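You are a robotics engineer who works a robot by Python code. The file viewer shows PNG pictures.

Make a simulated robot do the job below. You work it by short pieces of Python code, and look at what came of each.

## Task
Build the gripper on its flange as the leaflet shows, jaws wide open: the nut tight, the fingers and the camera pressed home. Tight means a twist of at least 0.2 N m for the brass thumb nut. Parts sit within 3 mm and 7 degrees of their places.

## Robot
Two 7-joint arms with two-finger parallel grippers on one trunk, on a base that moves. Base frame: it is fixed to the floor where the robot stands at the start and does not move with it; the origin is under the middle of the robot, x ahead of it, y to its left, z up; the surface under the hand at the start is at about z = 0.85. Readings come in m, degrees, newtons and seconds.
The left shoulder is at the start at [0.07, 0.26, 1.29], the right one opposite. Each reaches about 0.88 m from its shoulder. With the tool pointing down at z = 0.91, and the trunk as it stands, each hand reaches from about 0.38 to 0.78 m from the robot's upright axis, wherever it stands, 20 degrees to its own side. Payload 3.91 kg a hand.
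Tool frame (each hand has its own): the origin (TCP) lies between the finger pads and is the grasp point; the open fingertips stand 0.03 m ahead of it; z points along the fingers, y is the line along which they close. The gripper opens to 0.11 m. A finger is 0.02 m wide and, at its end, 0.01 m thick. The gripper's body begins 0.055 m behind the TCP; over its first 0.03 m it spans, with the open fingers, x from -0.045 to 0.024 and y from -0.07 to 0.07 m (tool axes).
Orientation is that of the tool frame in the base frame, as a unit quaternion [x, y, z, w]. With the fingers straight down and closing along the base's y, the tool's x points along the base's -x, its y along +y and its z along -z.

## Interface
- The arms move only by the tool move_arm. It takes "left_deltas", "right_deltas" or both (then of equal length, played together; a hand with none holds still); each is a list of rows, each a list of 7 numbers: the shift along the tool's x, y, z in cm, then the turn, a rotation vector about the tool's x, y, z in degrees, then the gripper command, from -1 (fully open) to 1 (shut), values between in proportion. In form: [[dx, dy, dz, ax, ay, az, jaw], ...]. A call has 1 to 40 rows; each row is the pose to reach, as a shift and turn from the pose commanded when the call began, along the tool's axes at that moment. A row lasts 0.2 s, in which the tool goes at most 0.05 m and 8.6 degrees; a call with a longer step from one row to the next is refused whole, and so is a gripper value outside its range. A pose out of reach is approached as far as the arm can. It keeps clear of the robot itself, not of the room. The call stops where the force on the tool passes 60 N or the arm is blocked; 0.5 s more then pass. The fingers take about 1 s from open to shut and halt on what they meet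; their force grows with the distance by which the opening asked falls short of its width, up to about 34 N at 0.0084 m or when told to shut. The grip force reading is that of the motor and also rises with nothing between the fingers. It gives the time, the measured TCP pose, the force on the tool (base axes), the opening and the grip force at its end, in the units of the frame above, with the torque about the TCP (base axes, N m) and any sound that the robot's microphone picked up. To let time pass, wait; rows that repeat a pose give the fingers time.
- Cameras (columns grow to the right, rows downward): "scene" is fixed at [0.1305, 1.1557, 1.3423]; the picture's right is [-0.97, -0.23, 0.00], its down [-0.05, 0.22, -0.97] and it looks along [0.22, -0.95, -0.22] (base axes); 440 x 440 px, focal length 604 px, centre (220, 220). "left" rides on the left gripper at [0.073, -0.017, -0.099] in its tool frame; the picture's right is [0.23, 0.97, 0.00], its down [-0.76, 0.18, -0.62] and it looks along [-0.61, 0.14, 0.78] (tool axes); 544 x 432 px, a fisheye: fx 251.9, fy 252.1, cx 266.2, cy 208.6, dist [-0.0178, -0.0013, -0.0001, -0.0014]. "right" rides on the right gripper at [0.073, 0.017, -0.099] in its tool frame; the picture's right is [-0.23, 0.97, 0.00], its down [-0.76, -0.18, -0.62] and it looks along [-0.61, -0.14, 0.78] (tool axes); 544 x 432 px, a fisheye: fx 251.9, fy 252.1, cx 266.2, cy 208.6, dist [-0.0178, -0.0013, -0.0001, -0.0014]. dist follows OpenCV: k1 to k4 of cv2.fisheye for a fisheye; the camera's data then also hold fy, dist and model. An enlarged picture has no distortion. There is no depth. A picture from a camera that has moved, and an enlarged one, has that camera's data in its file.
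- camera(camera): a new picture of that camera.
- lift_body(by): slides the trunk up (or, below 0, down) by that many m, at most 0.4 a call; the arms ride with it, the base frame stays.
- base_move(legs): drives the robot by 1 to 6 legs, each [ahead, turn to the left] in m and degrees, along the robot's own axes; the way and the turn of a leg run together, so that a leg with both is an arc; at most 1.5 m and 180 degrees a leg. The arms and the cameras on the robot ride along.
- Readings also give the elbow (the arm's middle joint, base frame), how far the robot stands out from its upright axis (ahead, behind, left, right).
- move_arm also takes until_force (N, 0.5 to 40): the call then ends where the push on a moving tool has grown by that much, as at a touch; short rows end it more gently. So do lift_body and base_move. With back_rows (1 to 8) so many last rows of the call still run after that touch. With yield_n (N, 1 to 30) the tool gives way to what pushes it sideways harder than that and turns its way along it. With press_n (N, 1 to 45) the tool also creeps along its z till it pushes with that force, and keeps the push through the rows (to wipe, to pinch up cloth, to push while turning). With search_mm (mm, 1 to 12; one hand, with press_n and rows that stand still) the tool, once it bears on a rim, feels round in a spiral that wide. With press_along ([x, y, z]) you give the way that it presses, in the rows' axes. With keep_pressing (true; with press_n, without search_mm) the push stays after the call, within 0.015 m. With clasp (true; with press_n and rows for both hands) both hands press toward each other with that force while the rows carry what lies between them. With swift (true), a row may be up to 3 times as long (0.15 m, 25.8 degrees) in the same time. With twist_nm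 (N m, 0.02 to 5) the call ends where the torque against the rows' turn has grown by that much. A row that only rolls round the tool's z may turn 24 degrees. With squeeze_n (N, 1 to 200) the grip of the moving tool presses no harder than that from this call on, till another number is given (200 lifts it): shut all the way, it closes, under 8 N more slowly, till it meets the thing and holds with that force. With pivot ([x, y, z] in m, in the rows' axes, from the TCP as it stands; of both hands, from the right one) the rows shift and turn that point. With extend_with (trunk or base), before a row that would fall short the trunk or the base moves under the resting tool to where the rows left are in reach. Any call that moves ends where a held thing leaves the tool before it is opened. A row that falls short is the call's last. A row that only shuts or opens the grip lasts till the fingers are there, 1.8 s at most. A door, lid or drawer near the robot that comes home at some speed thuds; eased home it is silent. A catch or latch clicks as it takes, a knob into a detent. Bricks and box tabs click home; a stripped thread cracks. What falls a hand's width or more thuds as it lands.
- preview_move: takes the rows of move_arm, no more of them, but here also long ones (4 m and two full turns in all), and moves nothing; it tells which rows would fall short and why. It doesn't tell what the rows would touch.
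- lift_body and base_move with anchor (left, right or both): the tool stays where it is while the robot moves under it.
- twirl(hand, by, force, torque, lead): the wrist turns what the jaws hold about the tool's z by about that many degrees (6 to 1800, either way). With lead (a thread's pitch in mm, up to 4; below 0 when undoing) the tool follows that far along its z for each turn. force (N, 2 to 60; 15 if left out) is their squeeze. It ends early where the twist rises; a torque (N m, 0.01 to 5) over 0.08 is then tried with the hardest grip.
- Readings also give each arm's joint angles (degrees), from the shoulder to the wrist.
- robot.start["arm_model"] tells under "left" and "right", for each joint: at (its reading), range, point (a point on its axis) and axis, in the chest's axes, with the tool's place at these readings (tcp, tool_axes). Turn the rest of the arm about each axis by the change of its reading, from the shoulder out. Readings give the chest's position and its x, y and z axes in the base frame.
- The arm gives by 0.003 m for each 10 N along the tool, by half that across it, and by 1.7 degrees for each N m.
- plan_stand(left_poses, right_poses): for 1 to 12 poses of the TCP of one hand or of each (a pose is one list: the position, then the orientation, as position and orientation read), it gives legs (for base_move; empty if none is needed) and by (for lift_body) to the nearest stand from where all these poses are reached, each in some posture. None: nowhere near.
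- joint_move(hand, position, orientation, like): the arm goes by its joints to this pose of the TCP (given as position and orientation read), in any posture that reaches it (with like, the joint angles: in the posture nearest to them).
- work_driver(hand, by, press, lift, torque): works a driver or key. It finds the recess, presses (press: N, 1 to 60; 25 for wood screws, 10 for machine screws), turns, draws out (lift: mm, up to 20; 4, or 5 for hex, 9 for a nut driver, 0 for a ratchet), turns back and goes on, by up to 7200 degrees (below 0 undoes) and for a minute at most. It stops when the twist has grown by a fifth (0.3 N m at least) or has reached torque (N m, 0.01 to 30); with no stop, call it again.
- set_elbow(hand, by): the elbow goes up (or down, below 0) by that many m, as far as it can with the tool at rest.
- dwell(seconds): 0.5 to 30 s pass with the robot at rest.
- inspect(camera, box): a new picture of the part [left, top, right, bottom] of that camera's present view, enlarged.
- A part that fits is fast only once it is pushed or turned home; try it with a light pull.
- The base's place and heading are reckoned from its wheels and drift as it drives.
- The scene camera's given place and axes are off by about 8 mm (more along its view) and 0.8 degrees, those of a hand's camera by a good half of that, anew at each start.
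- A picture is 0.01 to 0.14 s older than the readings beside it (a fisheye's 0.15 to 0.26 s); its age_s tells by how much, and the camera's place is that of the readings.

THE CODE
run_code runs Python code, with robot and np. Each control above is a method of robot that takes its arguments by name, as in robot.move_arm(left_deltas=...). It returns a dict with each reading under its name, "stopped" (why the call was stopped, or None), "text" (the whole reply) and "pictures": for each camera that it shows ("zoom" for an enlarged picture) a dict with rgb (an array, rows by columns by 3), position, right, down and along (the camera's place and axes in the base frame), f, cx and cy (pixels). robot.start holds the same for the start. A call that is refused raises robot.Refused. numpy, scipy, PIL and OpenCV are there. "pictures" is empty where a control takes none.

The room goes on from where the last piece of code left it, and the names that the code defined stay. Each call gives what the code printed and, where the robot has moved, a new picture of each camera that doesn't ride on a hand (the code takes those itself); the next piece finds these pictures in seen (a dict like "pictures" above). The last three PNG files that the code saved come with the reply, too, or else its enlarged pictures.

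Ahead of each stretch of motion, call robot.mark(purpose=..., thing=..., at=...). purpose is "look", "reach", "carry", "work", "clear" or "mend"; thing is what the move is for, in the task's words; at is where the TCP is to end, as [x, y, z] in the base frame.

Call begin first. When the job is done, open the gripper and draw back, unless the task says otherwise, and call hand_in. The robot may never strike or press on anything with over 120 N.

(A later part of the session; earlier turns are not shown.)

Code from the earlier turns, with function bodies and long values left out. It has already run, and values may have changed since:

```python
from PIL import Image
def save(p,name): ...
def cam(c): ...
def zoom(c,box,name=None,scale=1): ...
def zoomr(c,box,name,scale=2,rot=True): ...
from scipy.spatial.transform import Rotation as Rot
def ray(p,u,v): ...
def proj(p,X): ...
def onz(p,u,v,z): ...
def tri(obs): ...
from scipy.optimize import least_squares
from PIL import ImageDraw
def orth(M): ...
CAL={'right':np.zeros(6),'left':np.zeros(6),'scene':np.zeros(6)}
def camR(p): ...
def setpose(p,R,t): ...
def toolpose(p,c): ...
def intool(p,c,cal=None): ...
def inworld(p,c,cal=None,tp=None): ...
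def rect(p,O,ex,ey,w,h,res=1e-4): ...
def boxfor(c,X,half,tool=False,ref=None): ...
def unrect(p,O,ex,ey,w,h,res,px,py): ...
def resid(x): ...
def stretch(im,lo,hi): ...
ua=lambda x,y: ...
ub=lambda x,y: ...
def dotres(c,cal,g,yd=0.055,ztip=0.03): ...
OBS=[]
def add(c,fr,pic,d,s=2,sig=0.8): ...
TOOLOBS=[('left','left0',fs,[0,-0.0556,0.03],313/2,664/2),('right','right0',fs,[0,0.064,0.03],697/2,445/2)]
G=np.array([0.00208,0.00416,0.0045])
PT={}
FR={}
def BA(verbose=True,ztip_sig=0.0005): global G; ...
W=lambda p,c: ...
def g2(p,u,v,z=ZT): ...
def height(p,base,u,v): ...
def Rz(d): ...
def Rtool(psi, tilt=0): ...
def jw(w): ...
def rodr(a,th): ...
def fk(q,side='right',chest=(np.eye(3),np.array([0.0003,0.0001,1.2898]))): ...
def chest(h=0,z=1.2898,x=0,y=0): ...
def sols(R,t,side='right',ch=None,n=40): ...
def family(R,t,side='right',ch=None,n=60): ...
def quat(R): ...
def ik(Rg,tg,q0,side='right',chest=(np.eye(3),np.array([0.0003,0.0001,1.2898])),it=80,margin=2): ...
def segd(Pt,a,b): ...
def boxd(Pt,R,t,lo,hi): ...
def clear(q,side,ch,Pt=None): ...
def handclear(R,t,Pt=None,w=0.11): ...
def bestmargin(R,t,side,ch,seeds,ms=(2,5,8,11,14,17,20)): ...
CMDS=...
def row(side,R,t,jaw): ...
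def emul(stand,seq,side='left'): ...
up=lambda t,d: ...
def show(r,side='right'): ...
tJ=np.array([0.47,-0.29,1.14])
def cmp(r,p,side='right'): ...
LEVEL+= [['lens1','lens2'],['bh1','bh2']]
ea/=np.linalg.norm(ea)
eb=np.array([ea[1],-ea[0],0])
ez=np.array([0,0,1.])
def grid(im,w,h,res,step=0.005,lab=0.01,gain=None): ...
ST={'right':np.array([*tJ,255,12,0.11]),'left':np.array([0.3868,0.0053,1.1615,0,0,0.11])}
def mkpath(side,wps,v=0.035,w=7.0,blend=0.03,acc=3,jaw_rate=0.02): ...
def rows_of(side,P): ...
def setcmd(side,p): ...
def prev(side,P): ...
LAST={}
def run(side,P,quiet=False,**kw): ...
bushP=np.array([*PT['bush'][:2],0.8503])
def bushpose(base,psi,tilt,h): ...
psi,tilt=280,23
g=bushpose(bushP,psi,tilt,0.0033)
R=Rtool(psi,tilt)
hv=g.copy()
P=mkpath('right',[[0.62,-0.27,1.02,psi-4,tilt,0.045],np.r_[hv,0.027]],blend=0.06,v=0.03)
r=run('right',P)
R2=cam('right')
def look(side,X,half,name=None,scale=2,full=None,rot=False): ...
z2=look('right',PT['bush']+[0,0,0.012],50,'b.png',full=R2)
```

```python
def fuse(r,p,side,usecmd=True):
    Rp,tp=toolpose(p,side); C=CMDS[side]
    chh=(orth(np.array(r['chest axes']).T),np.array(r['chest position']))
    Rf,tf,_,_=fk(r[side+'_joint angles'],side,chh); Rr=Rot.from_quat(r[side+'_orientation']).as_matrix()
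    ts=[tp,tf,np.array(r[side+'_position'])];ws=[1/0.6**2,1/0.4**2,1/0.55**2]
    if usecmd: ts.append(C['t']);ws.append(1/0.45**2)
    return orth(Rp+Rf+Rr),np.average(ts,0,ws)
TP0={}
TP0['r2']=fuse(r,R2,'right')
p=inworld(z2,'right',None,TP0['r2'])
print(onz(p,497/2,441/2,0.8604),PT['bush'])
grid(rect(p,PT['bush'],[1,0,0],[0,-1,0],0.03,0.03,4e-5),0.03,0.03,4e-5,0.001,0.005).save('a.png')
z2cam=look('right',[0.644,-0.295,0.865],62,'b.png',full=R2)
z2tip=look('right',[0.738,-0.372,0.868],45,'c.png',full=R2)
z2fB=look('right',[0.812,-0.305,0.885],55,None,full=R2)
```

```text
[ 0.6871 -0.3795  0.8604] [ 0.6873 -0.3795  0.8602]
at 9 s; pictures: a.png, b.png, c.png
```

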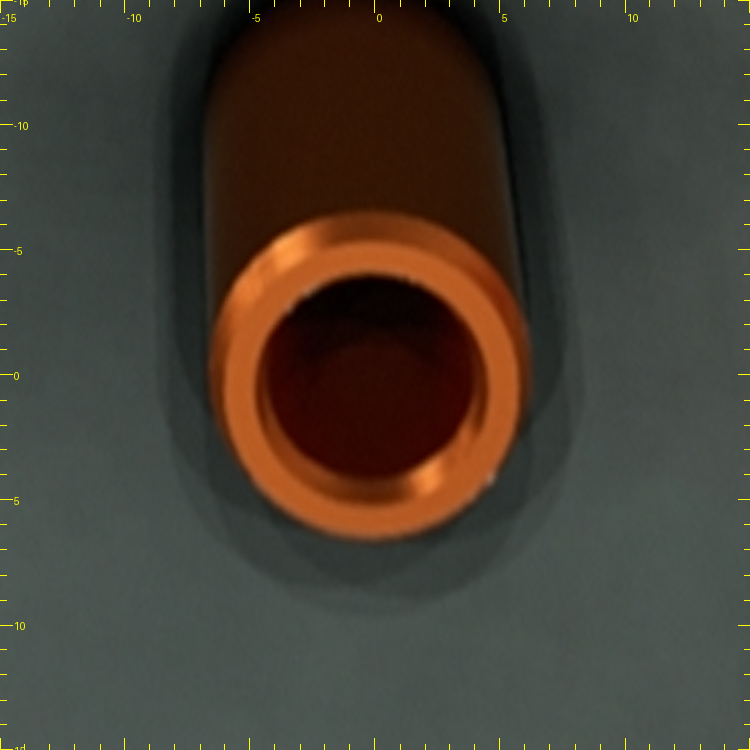

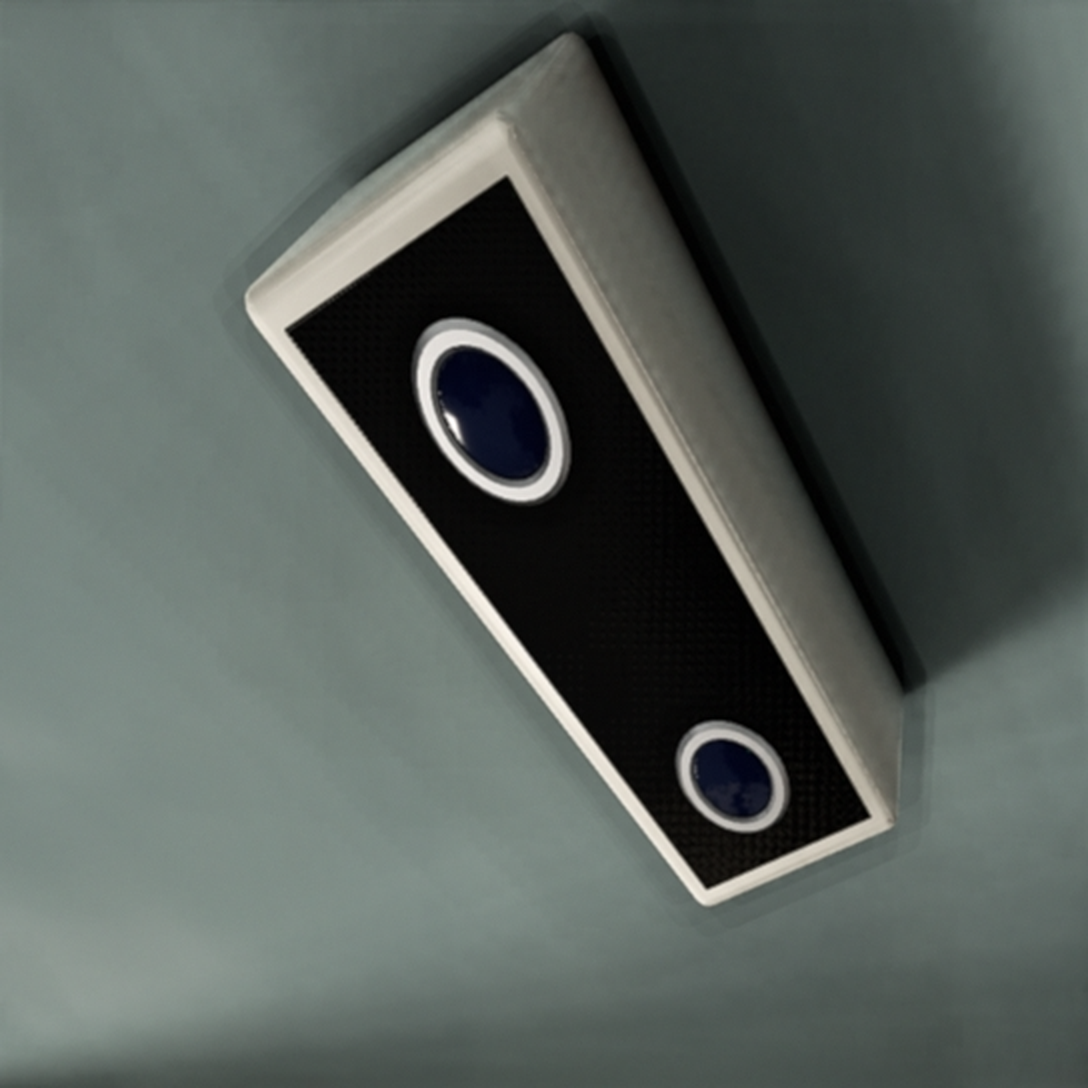

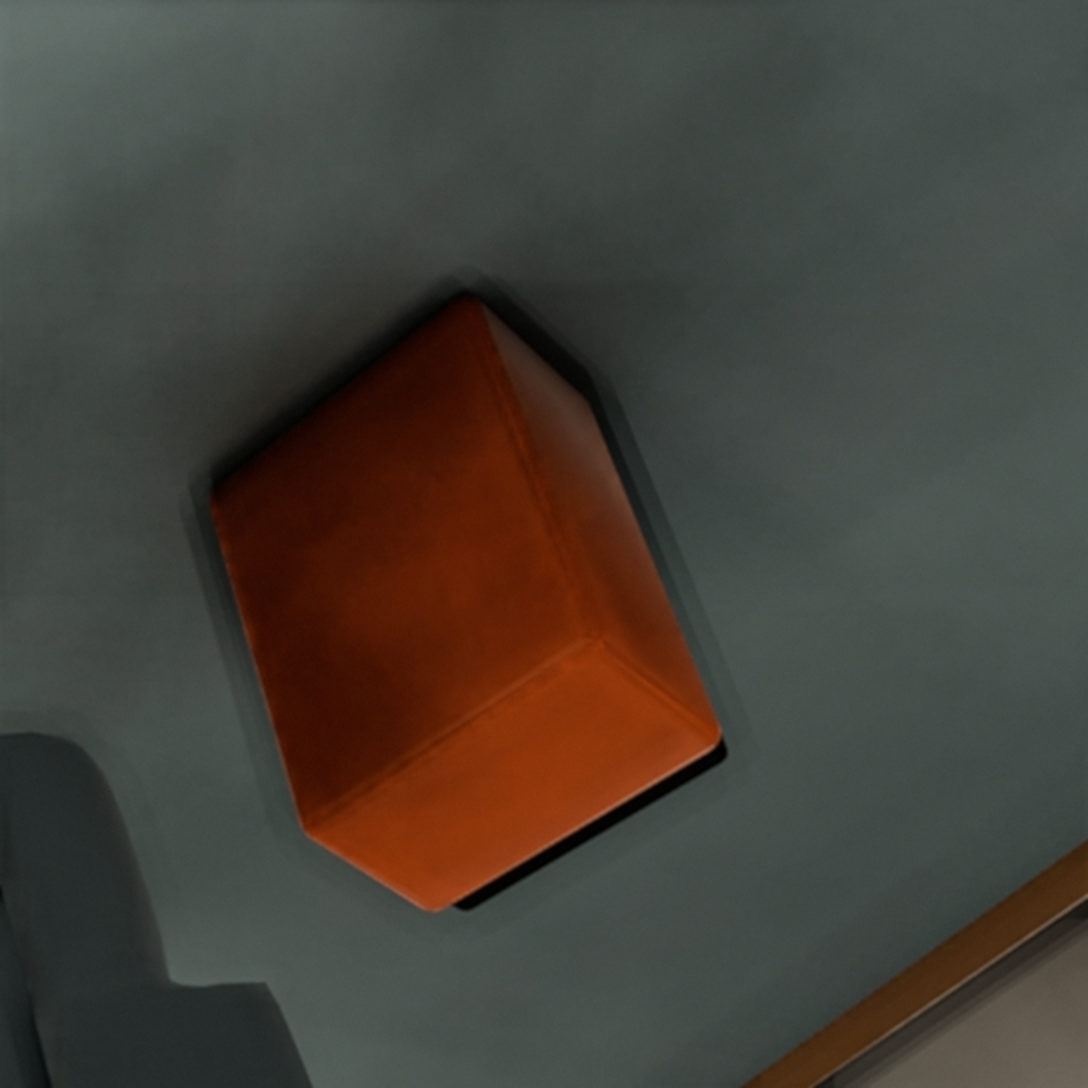

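```python
bushP=np.array([0.6872,-0.3800,0.8502])
g=bushpose(bushP,280,23,0.0033)
P=mkpath('right',[np.r_[g,0.027]],v=0.012,acc=2)
r=run('right',P)
def grip(side,w,sq=None,n=1,**kw):
    p=ST[side].copy(); p[5]=w
    if sq is not None: kw['squeeze_n']=sq
    return run(side,np.array([p]*n),**kw)
if r['stopped'] is None and np.linalg.norm(r['right_contact_force'])<3:
    r=grip('right',0.0,18)
R3=cam('right'); cmp(r,R3)
z3=look('right',PT['bush'],45,'b.png',full=R3)
```

```text
stopped: None | clock 10.0
  position [0.6869, -0.3733, 0.8821];  orientation [0.63, 0.751, -0.128, 0.15];  contact_force [-0.2, -0.3, -0.1];  ft_torque [0.03, -0.01, 0.01];  gripper_width 0.027;  finger_force 0.0;  joint angles [81.6, 5.1, -144.3, 26.4, -61.8, 21.3, -155.1];
  chest [0.0008, -0.0003, 1.288]
  extra {"right joints allow a turn about the tool's z of": [340.0, -20.0]}
stopped: None | clock 11.3
  position [0.6867, -0.3737, 0.8826];  orientation [0.63, 0.751, -0.128, 0.152];  contact_force [0.1, -0.9, -0.4];  ft_torque [-0.01, 0.04, 0.02];  gripper_width 0.0116;  finger_force 16.6;  joint angles [81.9, 5.6, -143.5, 27.4, -61.9, 20.3, -155.1];
  chest [0.0007, -0.0001, 1.288]
  extra {'left_mean force': [0.11, 0.04, 0.1], 'right_mean force': [-0.31, 0.24, 0.19], "right joints allow a turn about the tool's z of": [340.0, -20.0]}
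read dt mm [ 0.66 -0.26 -0.66] dR deg [0.07 0.06 0.01]
pic dt mm [ 1.58  0.56 -1.34] dR deg [0.23 0.07 0.01]
fk dt mm [ 1.05 -0.39 -0.38] dR deg [0.16 0.07 0.07]
at 11 s; pictures: scene, b.png
```

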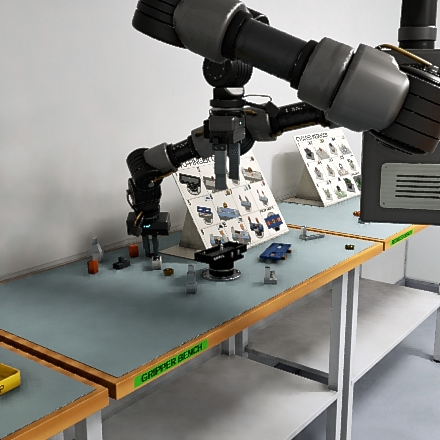

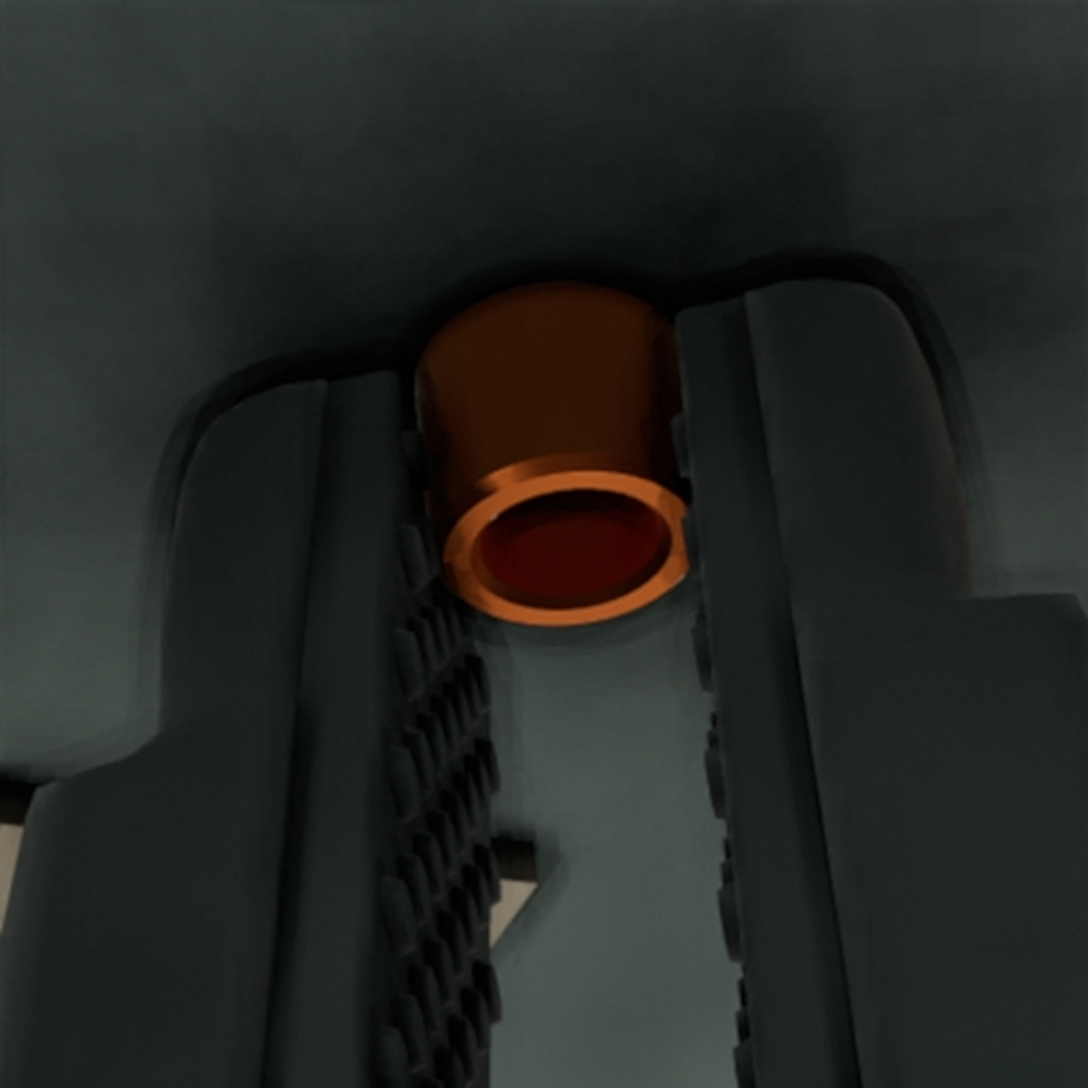

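```python
TP0['r3']=fuse(r,R3,'right'); Rt,tt=TP0['r3']
p=inworld(z3,'right',None,TP0['r3'])
top=onz(p,570/2,549/2,0.8603); print(top, Rt.T@(top-tt))
bush_top_tool=Rt.T@(top-tt); bush_up_tool=Rt.T@ez
bush_bot_tool=bush_top_tool-0.010*bush_up_tool
HC=(PT['pinL']+PT['pinR']+2*PT['stud'])/4; HC[2]=0; PSI=-np.degrees(np.arctan2(ea[0],ea[1])); print(HC,PSI)
def H(a,b,z): return HC+a*ea+b*eb+np.array([0,0,z])
def place(Xw,Xt,psi,tilt,w): return np.r_[np.array(Xw)-Rtool(psi,tilt)@Xt,psi,tilt,w]
hov=place(H(0,0,0.9355),bush_bot_tool,PSI+270,23,0)
s=ST['right'].copy(); s1=s.copy(); s1[:3]-=0.075*CMDS['right']['R'][:,2]
w2=hov.copy(); w2[2]+=0.025; w2[:3]+=0.01*eb
P=mkpath('right',[s1,[0.59,-0.275,0.99,266,23,0],w2,hov],blend=[0.04,0.05,0.015],v=0.028)
print(len(P),prev('right',P),min(handclear(Rtool(p[3],p[4]),p[:3],w=0.013) for p in P))
robot.mark(purpose='carry',thing='bush',at=[float(x) for x in hov[:3]-[0,0,0.026]])
r=run('right',P)
R4=cam('right'); cmp(r,R4)
z4=look('right',H(0,0,0.928),45,'a.png',full=R4)
zl4=look('left',H(0,0,0.93),36,'b.png')
zs4=look('scene',H(0,0,0.93),25,'c.png')
```

```text
[ 0.688  -0.3806  0.8603] [ 0.0022 -0.      0.0235]
[ 0.4642 -0.268   0.    ] -24.253239815754057
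14 every row is in reach 0.02348675957205788
stopped: None | clock 14.4
  position [0.4666, -0.2623, 0.9672];  orientation [0.821, 0.534, -0.169, 0.109];  contact_force [0.0, -0.4, -0.5];  ft_torque [0.04, 0.01, 0.02];  gripper_width 0.0116;  finger_force 17.0;  joint angles [103.2, 15.7, -130.5, 103.4, -73.9, 11.4, -74.5];
  chest [0.0003, -0.0, 1.2902]
  extra {"right joints allow a turn about the tool's z of": [240.0, -100.0]}
read dt mm [-0.55 -0.88 -0.76] dR deg [-0.15  0.16  0.32]
pic dt mm [ 0.    1.44 -0.31] dR deg [-0.07  0.18  0.22]
fk dt mm [-0.09  0.38 -0.28] dR deg [-0.19  0.09  0.23]
at 14 s; pictures: scene, a.png, b.png, c.png
```

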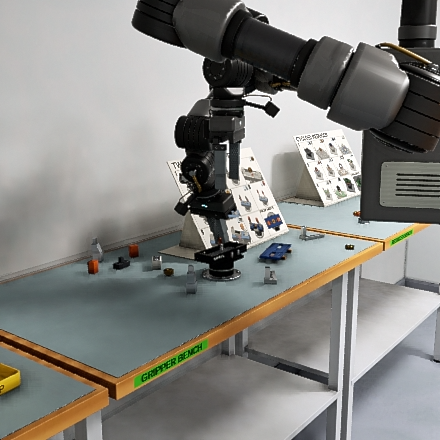

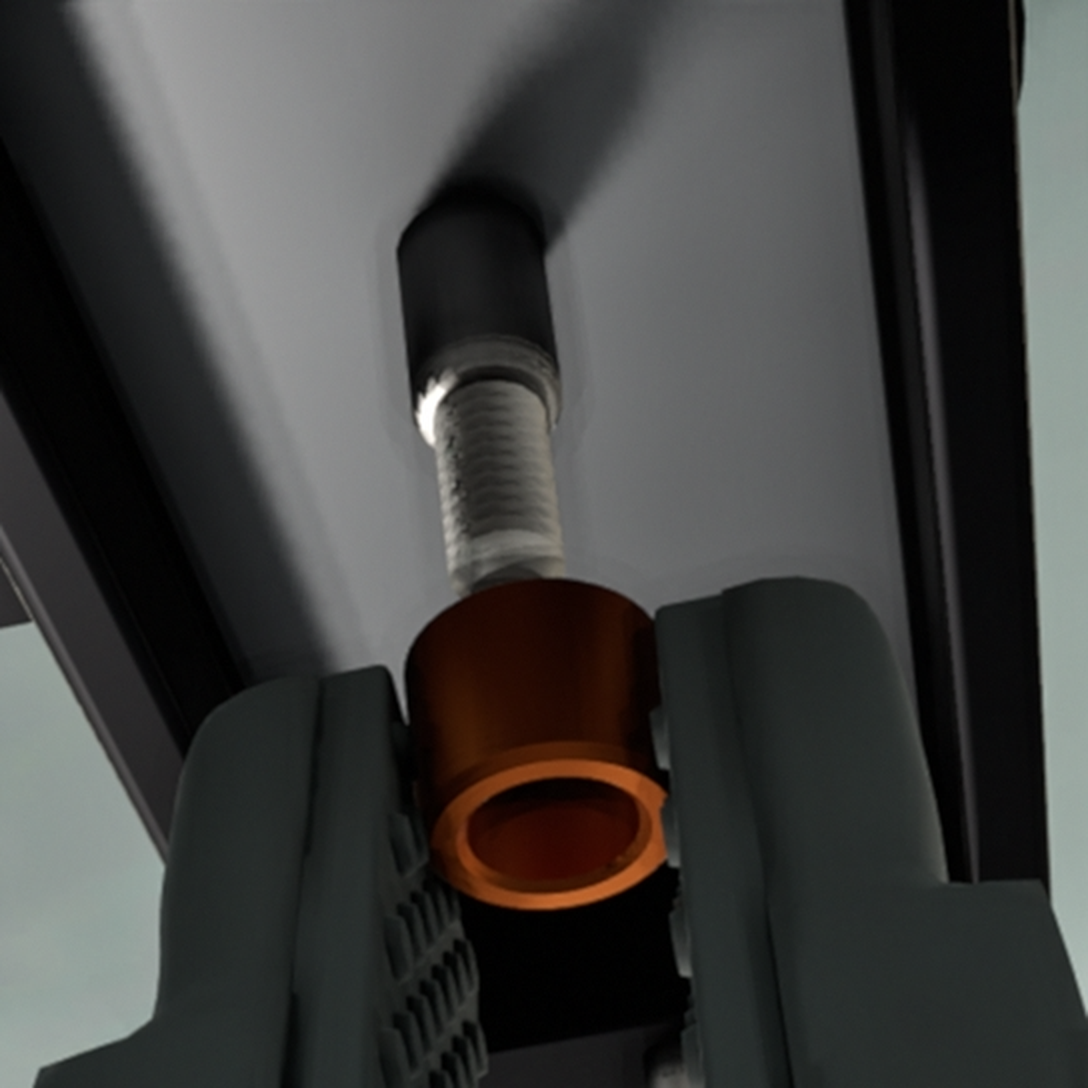

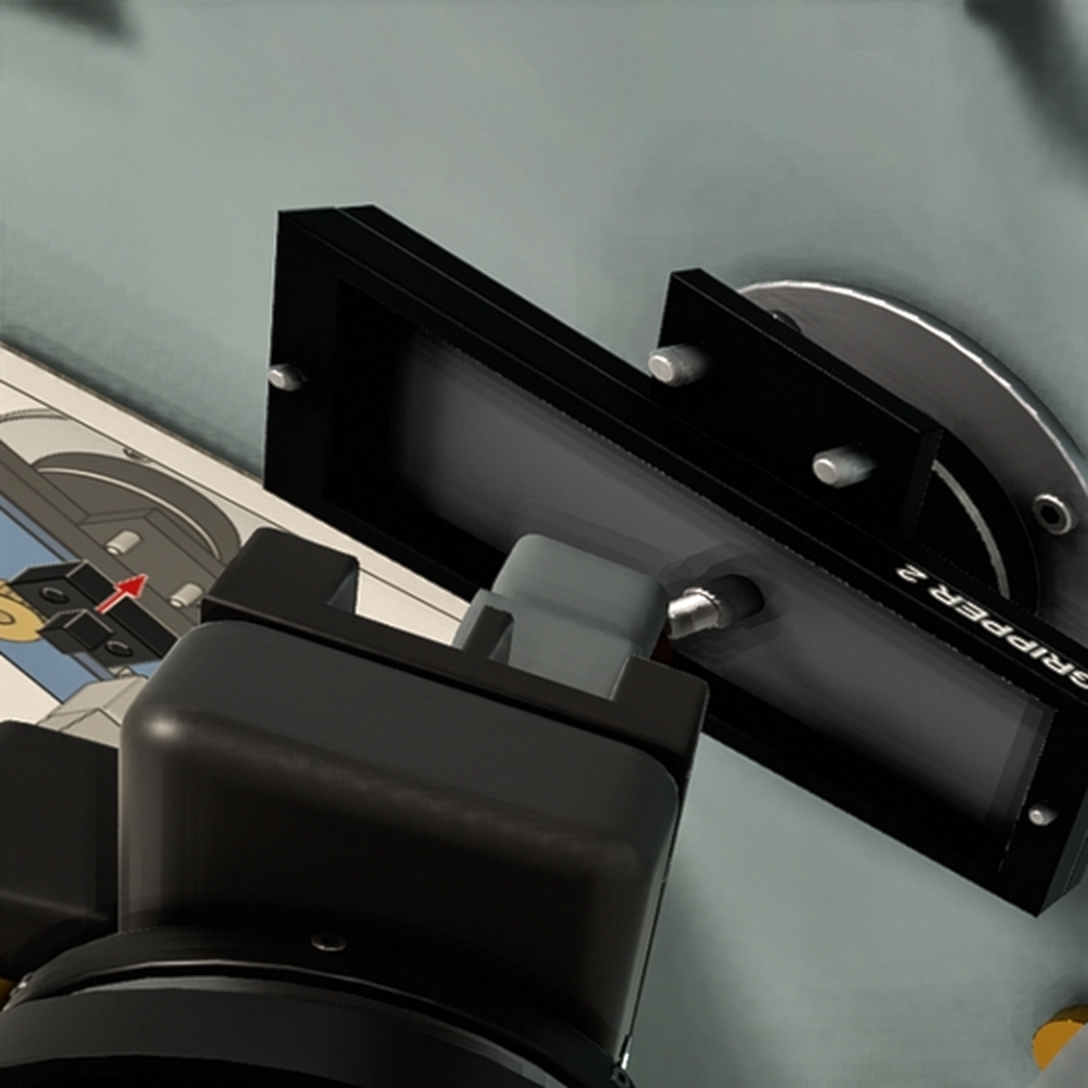

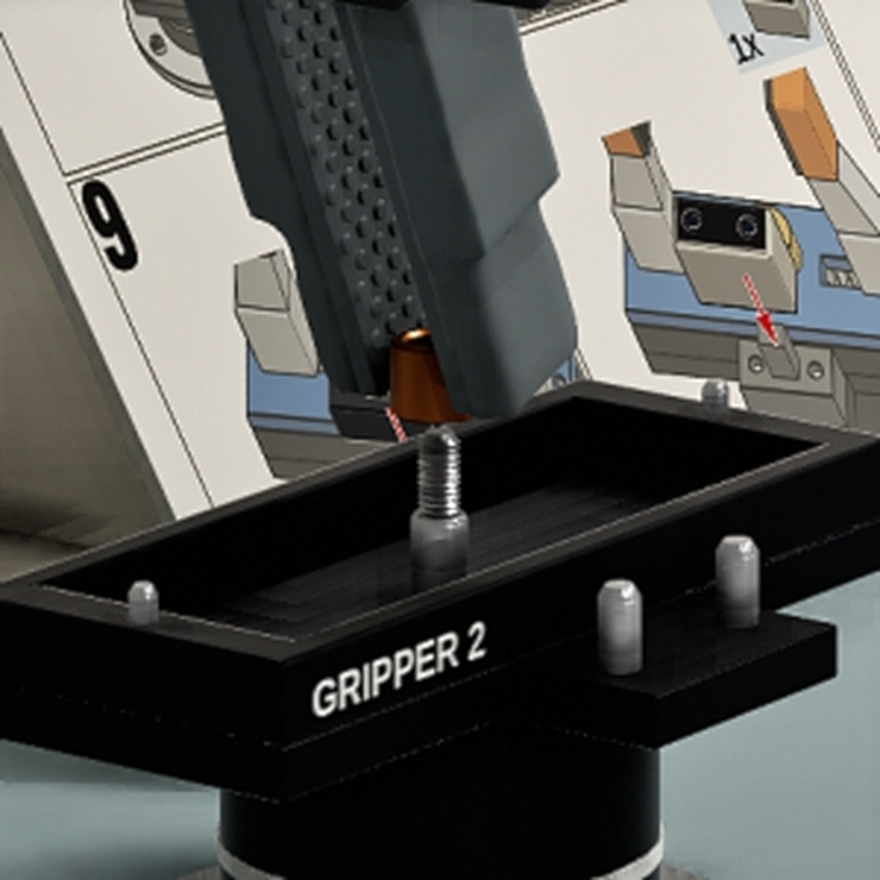

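```python
def circ(c,r,n=ez,k=60):
    n=np.array(n,float)/np.linalg.norm(n); u=np.cross(n,[0.3,0.9,0.1]);u/=np.linalg.norm(u);v=np.cross(n,u); t=np.linspace(0,2*np.pi,k)[:,None]
    return np.array(c)+r*(np.cos(t)*u+np.sin(t)*v)
def overlay(p,curves,name,scale=2,gain=None,dot=3):
    im=p['rgb']
    if gain: im=np.clip((im/255.)**gain*255,0,255).astype(np.uint8)
    I=Image.fromarray(im).resize((im.shape[1]*scale,im.shape[0]*scale),Image.LANCZOS);d=ImageDraw.Draw(I)
    for C,col in curves:
        uv=proj(p,C)*scale
        if len(uv)==1: d.ellipse([uv[0,0]-dot,uv[0,1]-dot,uv[0,0]+dot,uv[0,1]+dot],outline=col)
        else: d.line([tuple(x) for x in uv],fill=col,width=1)
    I.save(name)
def rectc(a0,a1,b0,b1,z,F=None):
    F=F or H; return np.array([F(a0,b0,z),F(a1,b0,z),F(a1,b1,z),F(a0,b1,z),F(a0,b0,z)])
ZTOP=0.9194; ZFL=0.9087
def housing():
    return [(rectc(-.0715,.0715,-.0275,.0275,ZTOP),'lime'),(rectc(-.063,.063,-.0233,.0233,ZTOP),'lime'),(rectc(-.0615,.0615,-.022,.022,ZFL),'yellow'),(circ(H(0,0,ZFL),.004),'lime'),(circ(H(0,0,0.9185),.004),'lime'),(circ(H(0,0,0.9295),.003),'lime'),(circ(H(0,0,0.931),.002),'lime')]+[(circ(PT[n],.0012 if n[0]=='p' else .0018),'lime') for n in('pinL','pinR','cpL','cpR')]
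TP0['r4']=fuse(r,R4,'right'); Rt,tt=TP0['r4']
p=inworld(z4,'right',None,TP0['r4'])
bt=tt+Rt@bush_top_tool; bu=Rt@bush_up_tool
print('bush bottom in housing mm',(tt+Rt@bush_bot_tool-HC)@np.array([ea,eb,ez]).T*1000,bu)
overlay(p,housing()+[(circ(bt,.006,bu),'cyan'),(circ(bt,.0047,bu),'cyan'),(circ(bt-0.0095*bu,.0065,bu),'cyan')],'a.png',gain=0.7)
z4w=look('right',H(0,-0.01,0.919),130,None,full=R4)
overlay(inworld(z4w,'right',None,TP0['r4']),housing(),'b.png',gain=0.6)
```

```text
bush bottom in housing mm [  0.0219  -0.22   935.2254] [0.0031 0.0053 1.    ]
at 14 s; pictures: a.png, b.png
```

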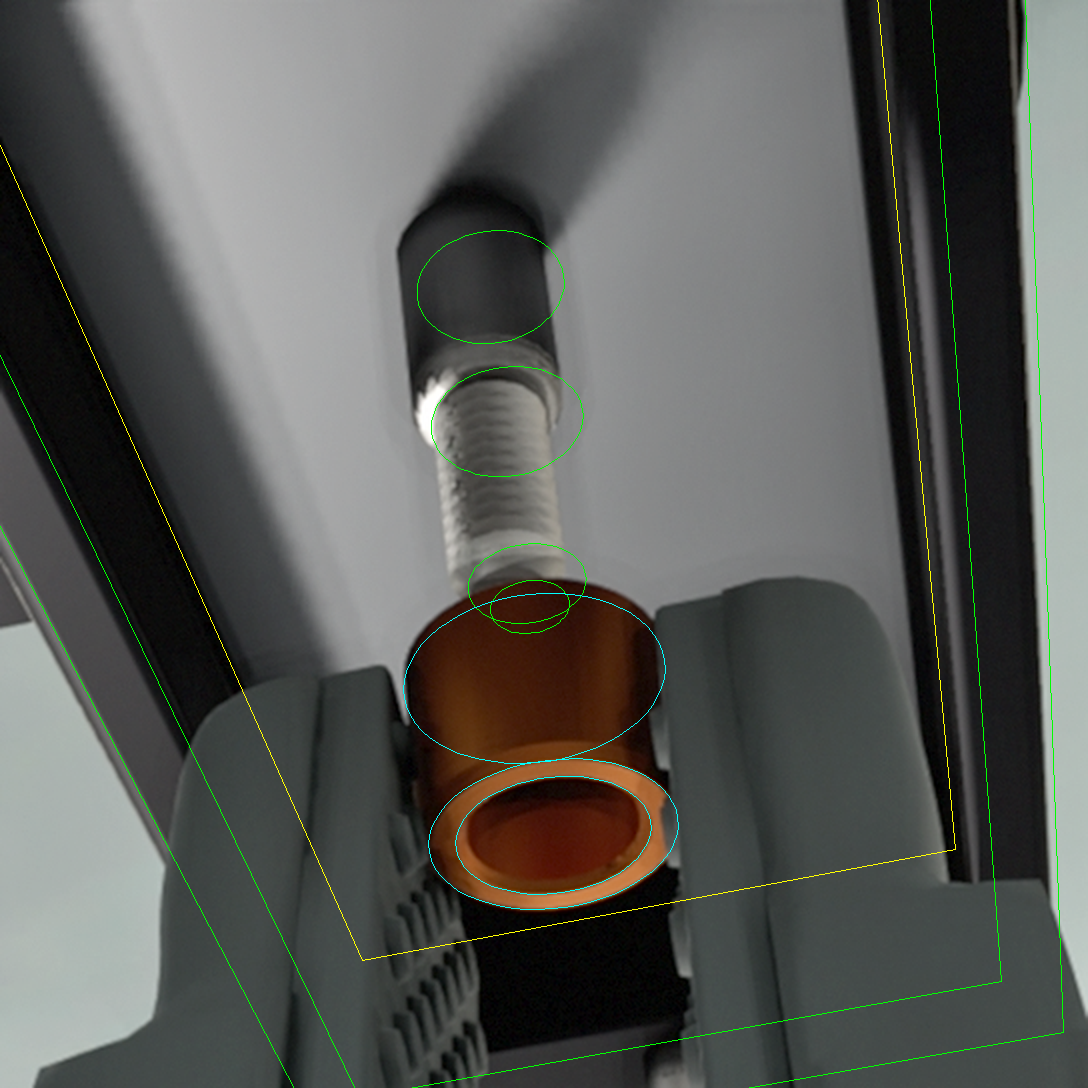

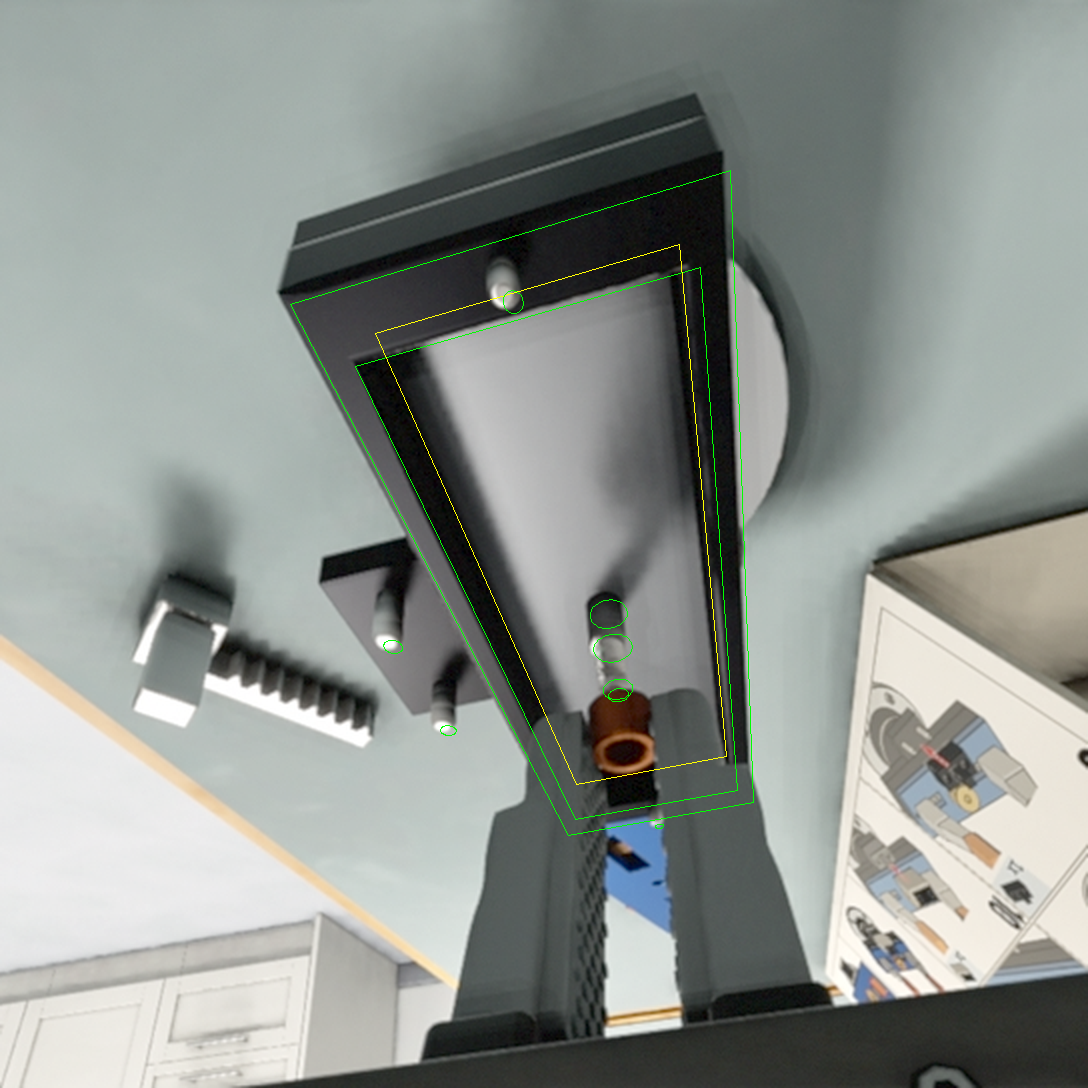

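```python
z4a=look('right',H(0.0,-0.042,0.919),45,'a.png',full=R4)
z4b=look('right',H(0.067,0.0,0.92),60,'b.png',full=R4)
```

```text
at 14 s; pictures: a.png, b.png
```

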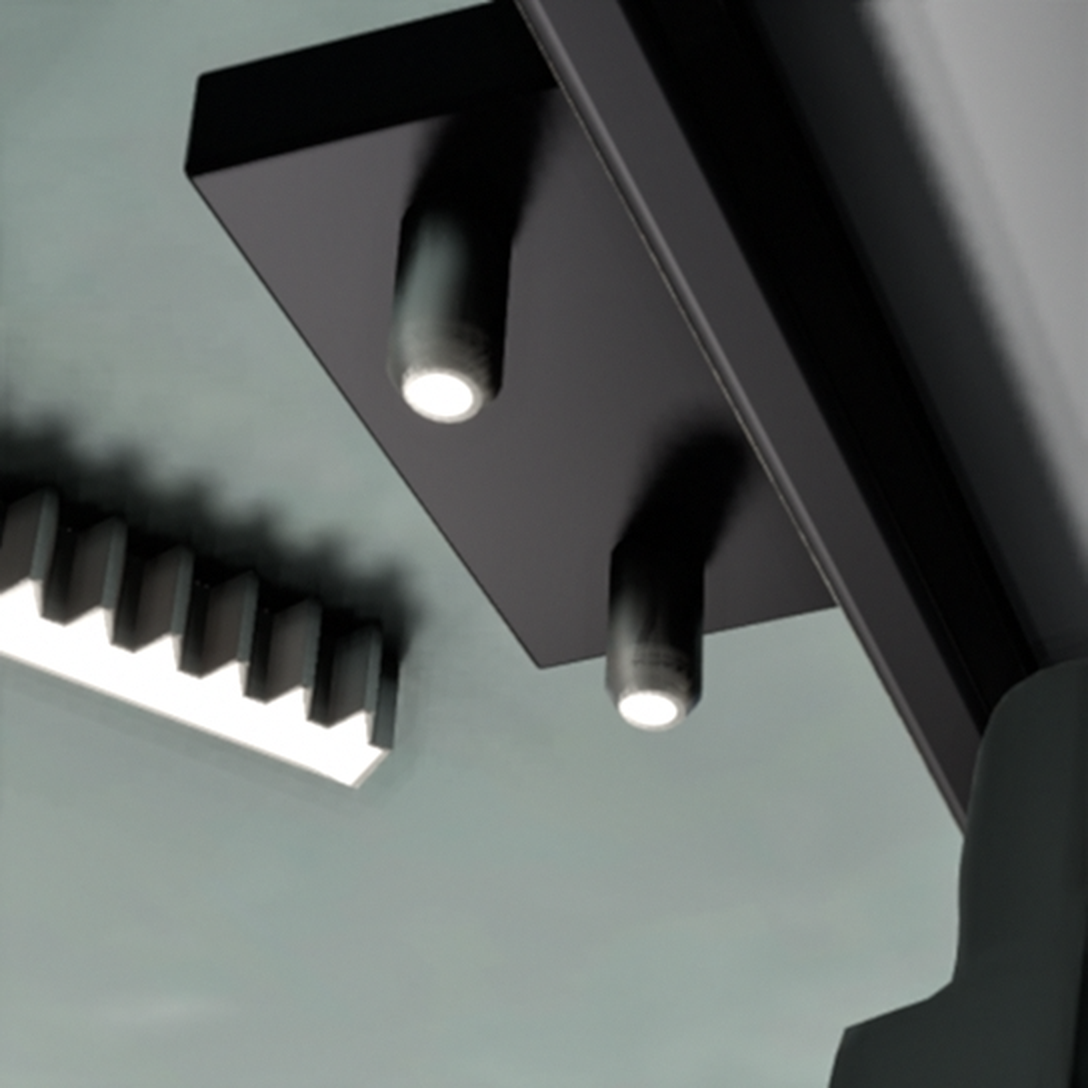

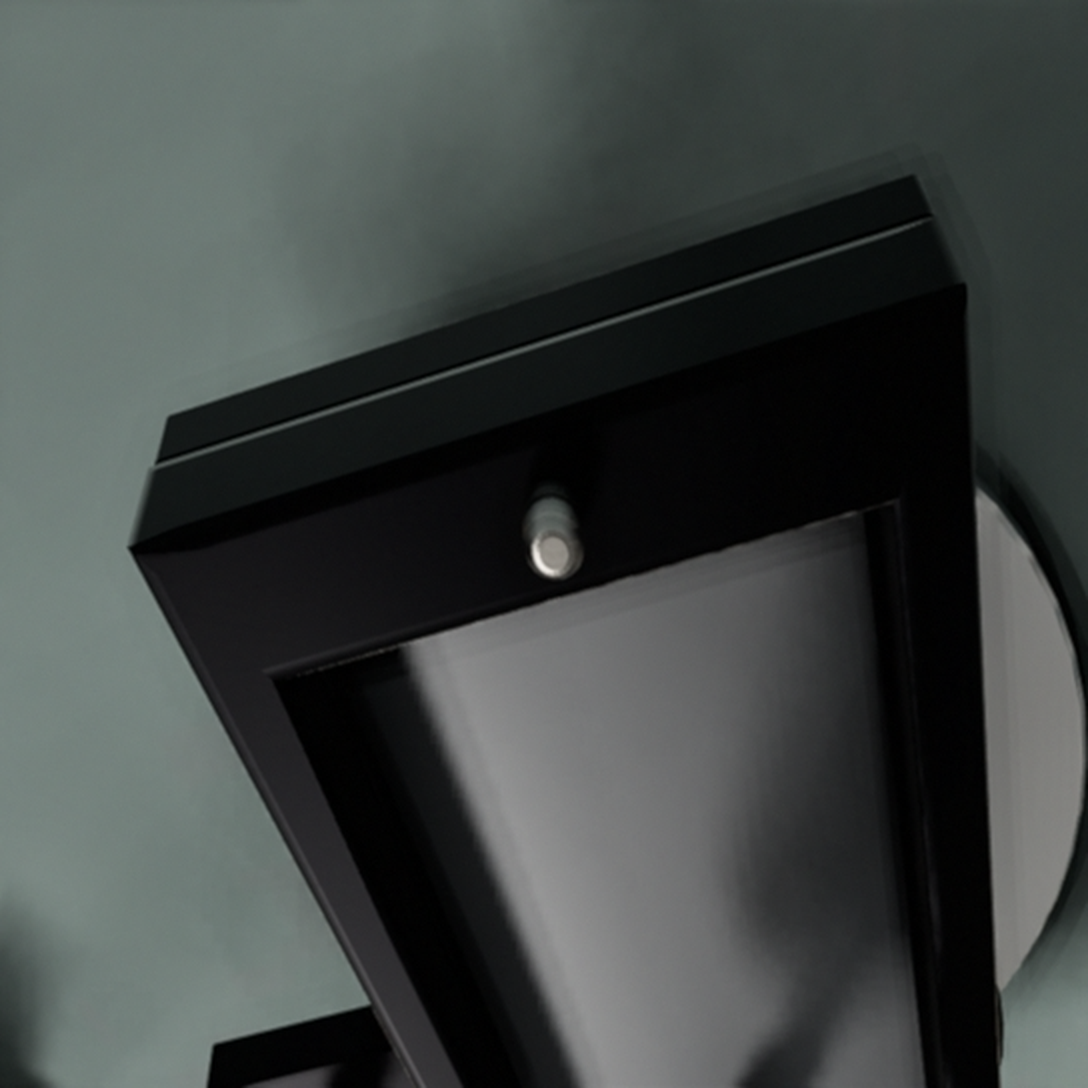

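```python
_toolpose=toolpose
import inspect as _insp
def BA(verbose=True,ztip_sig=0.0005):
    global G
    names=sorted({o[3] for o in OBS}); frames=sorted({o[1] for o in OBS if o[0]!='scene'})
    tp0={}
    for o in OBS:
        if o[0]!='scene' and o[1] not in tp0: tp0[o[1]]=TP0.get(o[1]) or toolpose(o[2],o[0])
    for n in names:
        if n not in PT: PT[n]=tri([(inworld(o[2],o[0],None,tp0.get(o[1])),o[4],o[5]) for o in OBS if o[3]==n])[0]
    groups={}
    for o in OBS: groups.setdefault(id(o[2]),[]).append(o)
    ni={n:i for i,n in enumerate(names)}
    def unpack(x):
        cal=dict(right=x[:6],left=x[6:12],scene=x[12:18]); g=x[18:21]; yd,zt=x[21:23]
        f=x[23:23+6*len(frames)].reshape(-1,6); X=x[23+6*len(frames):].reshape(-1,3)
        tp={k:(Rot.from_rotvec(f[i,3:]).as_matrix()@tp0[k][0],tp0[k][1]+f[i,:3]) for i,k in enumerate(frames)}
        return cal,g,yd,zt,f,X,tp
    def res(x):
        cal,g,yd,zt,f,X,tp=unpack(x); r=[]
        for os_ in groups.values():
            c,fr,meta=os_[0][:3]
            p=inworld(meta,c,cal[c],tp.get(fr))
            r.append(((proj(p,X[[ni[o[3]] for o in os_]])-np.array([o[4:6] for o in os_]))/np.array([o[6] for o in os_])[:,None]).ravel())
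        for c,fr,pic,Xt,u,v in TOOLOBS:
            r.append((proj(inworld(pic,'scene',cal['scene']),tp[fr][1]+tp[fr][0]@(np.array(Xt)+[0,0,zt-0.03]))[0]-[u,v])/1.5)
        for c in('left','right'):
            r.append(dotres(c,cal[c],g,yd,zt)/1.2); r+= [cal[c][:3]/0.004,cal[c][3:]/0.008]
        r+=[cal['scene'][:3]/0.008,cal['scene'][3:]/0.014,[(yd-0.055)/0.0005,(zt-0.03)/ztip_sig,(2*g[0]-g[1])/1e-5]]
        r+=[f[:,:3].ravel()/0.0005,f[:,3:].ravel()/0.0012]
        for L in LEVEL:
            z=X[[ni[n] for n in L if n in ni],2]
            if len(z)>1: r.append((z-z.mean())/0.0001)
        r.append(((X[ni['pinL']]+X[ni['pinR']])/2-X[ni['stud']])[:2]/0.0001)
        return np.concatenate(r)
    x0=np.r_[CAL['right'],CAL['left'],CAL['scene'],G,0.055,0.03,np.zeros(6*len(frames)),np.concatenate([PT[n] for n in names])]
    s=least_squares(res,x0,x_scale=0.001,loss='soft_l1',f_scale=2.0,max_nfev=12)
    cal,g,yd,zt,f,X,tp=unpack(s.x); G=g.copy()
    for c in cal: CAL[c]=cal[c].copy()
    for n in names: PT[n]=X[ni[n]].copy()
    FR.update(tp); sethousing()
    if verbose:
        sd=np.sqrt(np.diag(np.linalg.inv(s.jac.T@s.jac)))
        for i,c in enumerate(('right','left','scene')): print(c,np.round(cal[c]*1000,2),'+-',np.round(sd[6*i:6*i+6]*1000,2))
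        print('g',g*1000,yd,zt,'rms',np.std(s.fun)); print({k:np.round(f[i]*1000,2) for i,k in enumerate(frames)})
        for o in OBS:
            e=proj(inworld(o[2],o[0],None,tp.get(o[1])),PT[o[3]])[0]-o[4:6]
            if np.linalg.norm(e)>2*o[6]: print('  big',o[1],o[3],e)
        print('HC',HC,PSI,ZTOP,PT['stud'][2])
def sethousing():
    global HC,ea,eb,PSI,ZTOP,ZFL
    HC=(PT['pinL']+PT['pinR']+2*PT['stud'])/4; HC[2]=0
    ea=PT['pinL']-PT['pinR']; ea[2]=0; ea/=np.linalg.norm(ea); eb=np.array([ea[1],-ea[0],0]); PSI=-np.degrees(np.arctan2(ea[0],ea[1]))
    ZTOP=PT['cFL'][2]; ZFL=ZTOP-0.011
def toH(X): return (np.array(X)-HC)@np.array([ea,eb,ez]).T
add('right','r4',z4a,dict(cpL=(441,395),cpR=(650,708),r1b=(355,788)))
add('right','r4',z4b,dict(pinL=(553,551),cFL=(129,548),cBL=(966,285)))
add('right','r4',z4w,dict(pinR=(655,823),r1p=(163,707)),sig=1.2)
add('right','r2',z2,dict(bush=(497,445)))
add('right','r2',z2cam,dict(lens1=(491,414),lens2=(733,778)),sig=1.5)
BA()
Rt,tt=FR['r4']; p=inworld(z4,'right',None,FR['r4'])
def fitcirc_depth(p,u,v,wpx,D):
    o,d=ray(p,u,v); return o,d
bt=onz(p,553/2,834/2,(tt+Rt@bush_top_tool)[2]); bu=Rt@bush_up_tool
print('bush top',toH(bt)*1000, 'tool',Rt.T@(bt-tt),bush_top_tool)
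overlay(p,housing()+[(circ(bt,.006,bu),'cyan'),(circ(bt,.0047,bu),'cyan'),(circ(bt-0.0095*bu,.0065,bu),'cyan')],'a.png',gain=0.7)
overlay(inworld(zs4,'scene'),housing()+[(circ(bt-0.0005*bu,.0065,bu),'cyan'),(circ(bt-0.0095*bu,.0065,bu),'cyan')],'b.png',gain=0.7)
```

```text
right [-0.88 -5.22  6.45  7.82  1.72 -0.61] +- [0.28 0.18 0.58 0.94 1.1  0.78]
left [-0.68 -0.18 -1.07  6.85  9.26 -1.47] +- [0.29 0.2  0.6  1.02 1.53 0.9 ]
scene [  6.04  -6.49 -12.48   4.21  -0.71   1.12] +- [1.86 2.06 1.68 0.84 1.4  1.14]
g [2.0833 4.1704 4.5125] 0.055223665120108414 0.02983060144771953 rms 0.48383287118038687
{'left0': array([ 0.66, -0.01,  0.26, -0.59, -0.37,  0.59]), 'r1': array([-0.56,  0.64, -0.25,  0.78,  0.04, -0.12]), 'r2': array([ 0.29, -0.09, -0.3 ,  0.03, -0.03, -0.01]), 'r4': array([ 0.32, -1.14,  0.46, -0.09,  0.09, -0.02]), 'right0': array([-0.27, -0.22,  0.12, -0.17,  0.28,  0.33])}
HC [ 0.4641 -0.2679  0.    ] -24.24559500579501 0.9191402406313298 0.9308373282614183
bush top [ -0.6518   0.693  945.685 ] tool [ 0.0024 -0.      0.0234] [ 0.0022 -0.      0.0235]
at 14 s; pictures: a.png, b.png
```

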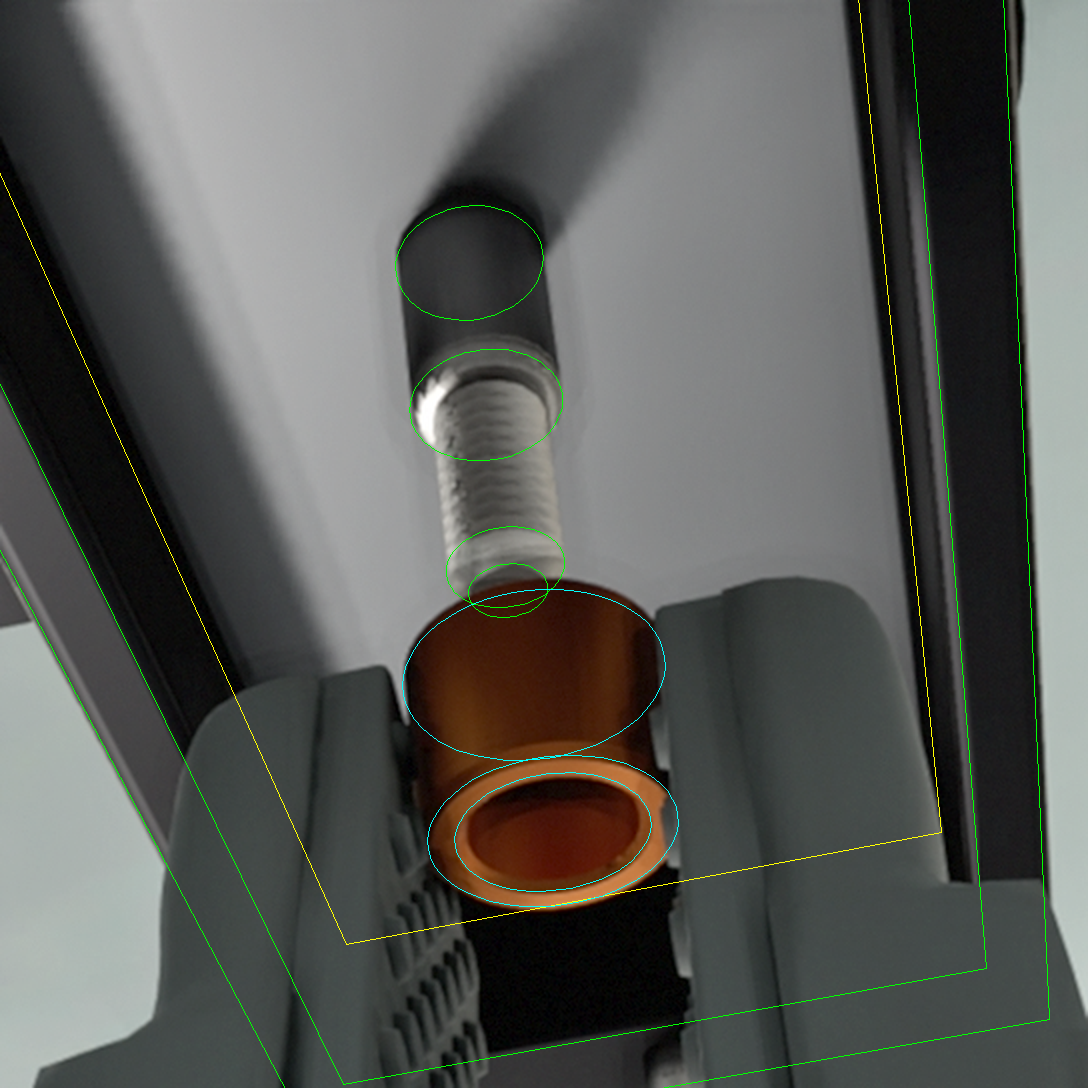

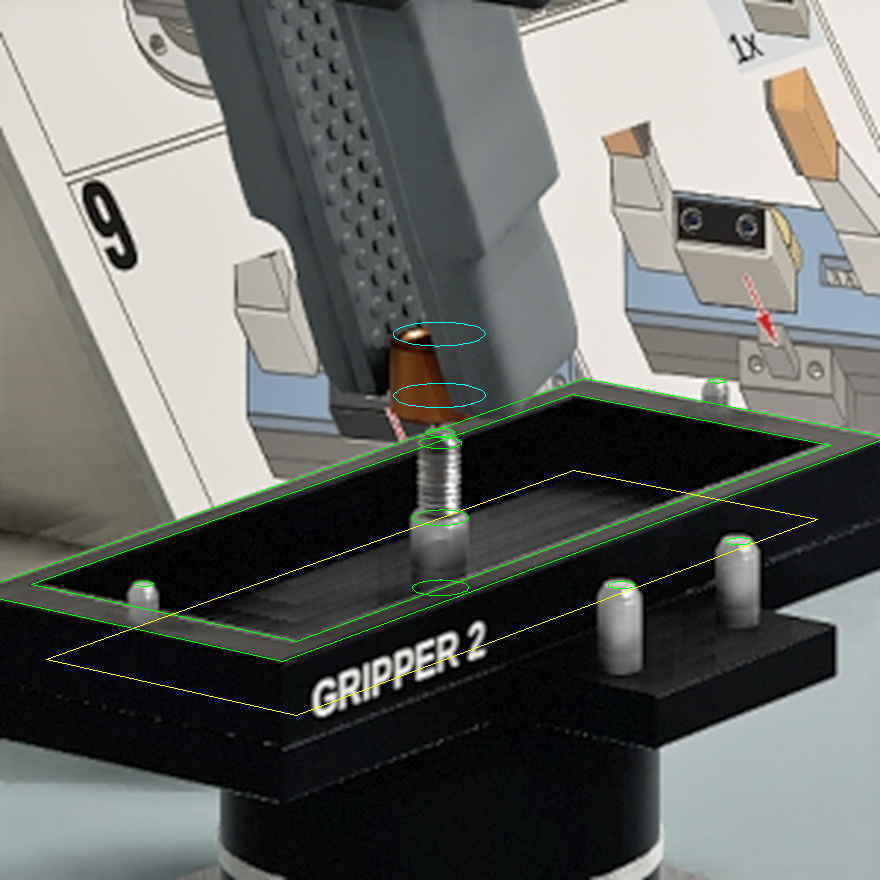

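```python
ps=inworld(zs4,'scene')
X,e=tri([(p,553/2,835/2),(ps,435/2,339/2)]); print(toH(X)*1000,e)
print(proj(ps,PT['stud'])*2, proj(ps,H(0,0,0.92))*2)
zs4b=look('scene',H(0,0,0.935),12,None)
Image.fromarray(np.clip((zs4b['rgb']/255.)**0.6*255,0,255).astype(np.uint8)).resize((1100,1100),Image.LANCZOS).save('a.png')
overlay(inworld(zs4b,'scene'),housing()+[(circ(X-0.0005*bu,.0065,bu),'cyan'),(circ(X-0.01*bu,.0065,bu),'cyan')],'b.png',gain=0.6)
```

```text
[ -0.5986   0.8895 945.002 ] [np.float64(0.0006741760931531849), np.float64(0.0006741760931533285)]
[[440.3757 433.7081]] [[440.4671 507.4211]]
at 14 s; pictures: a.png, b.png
```

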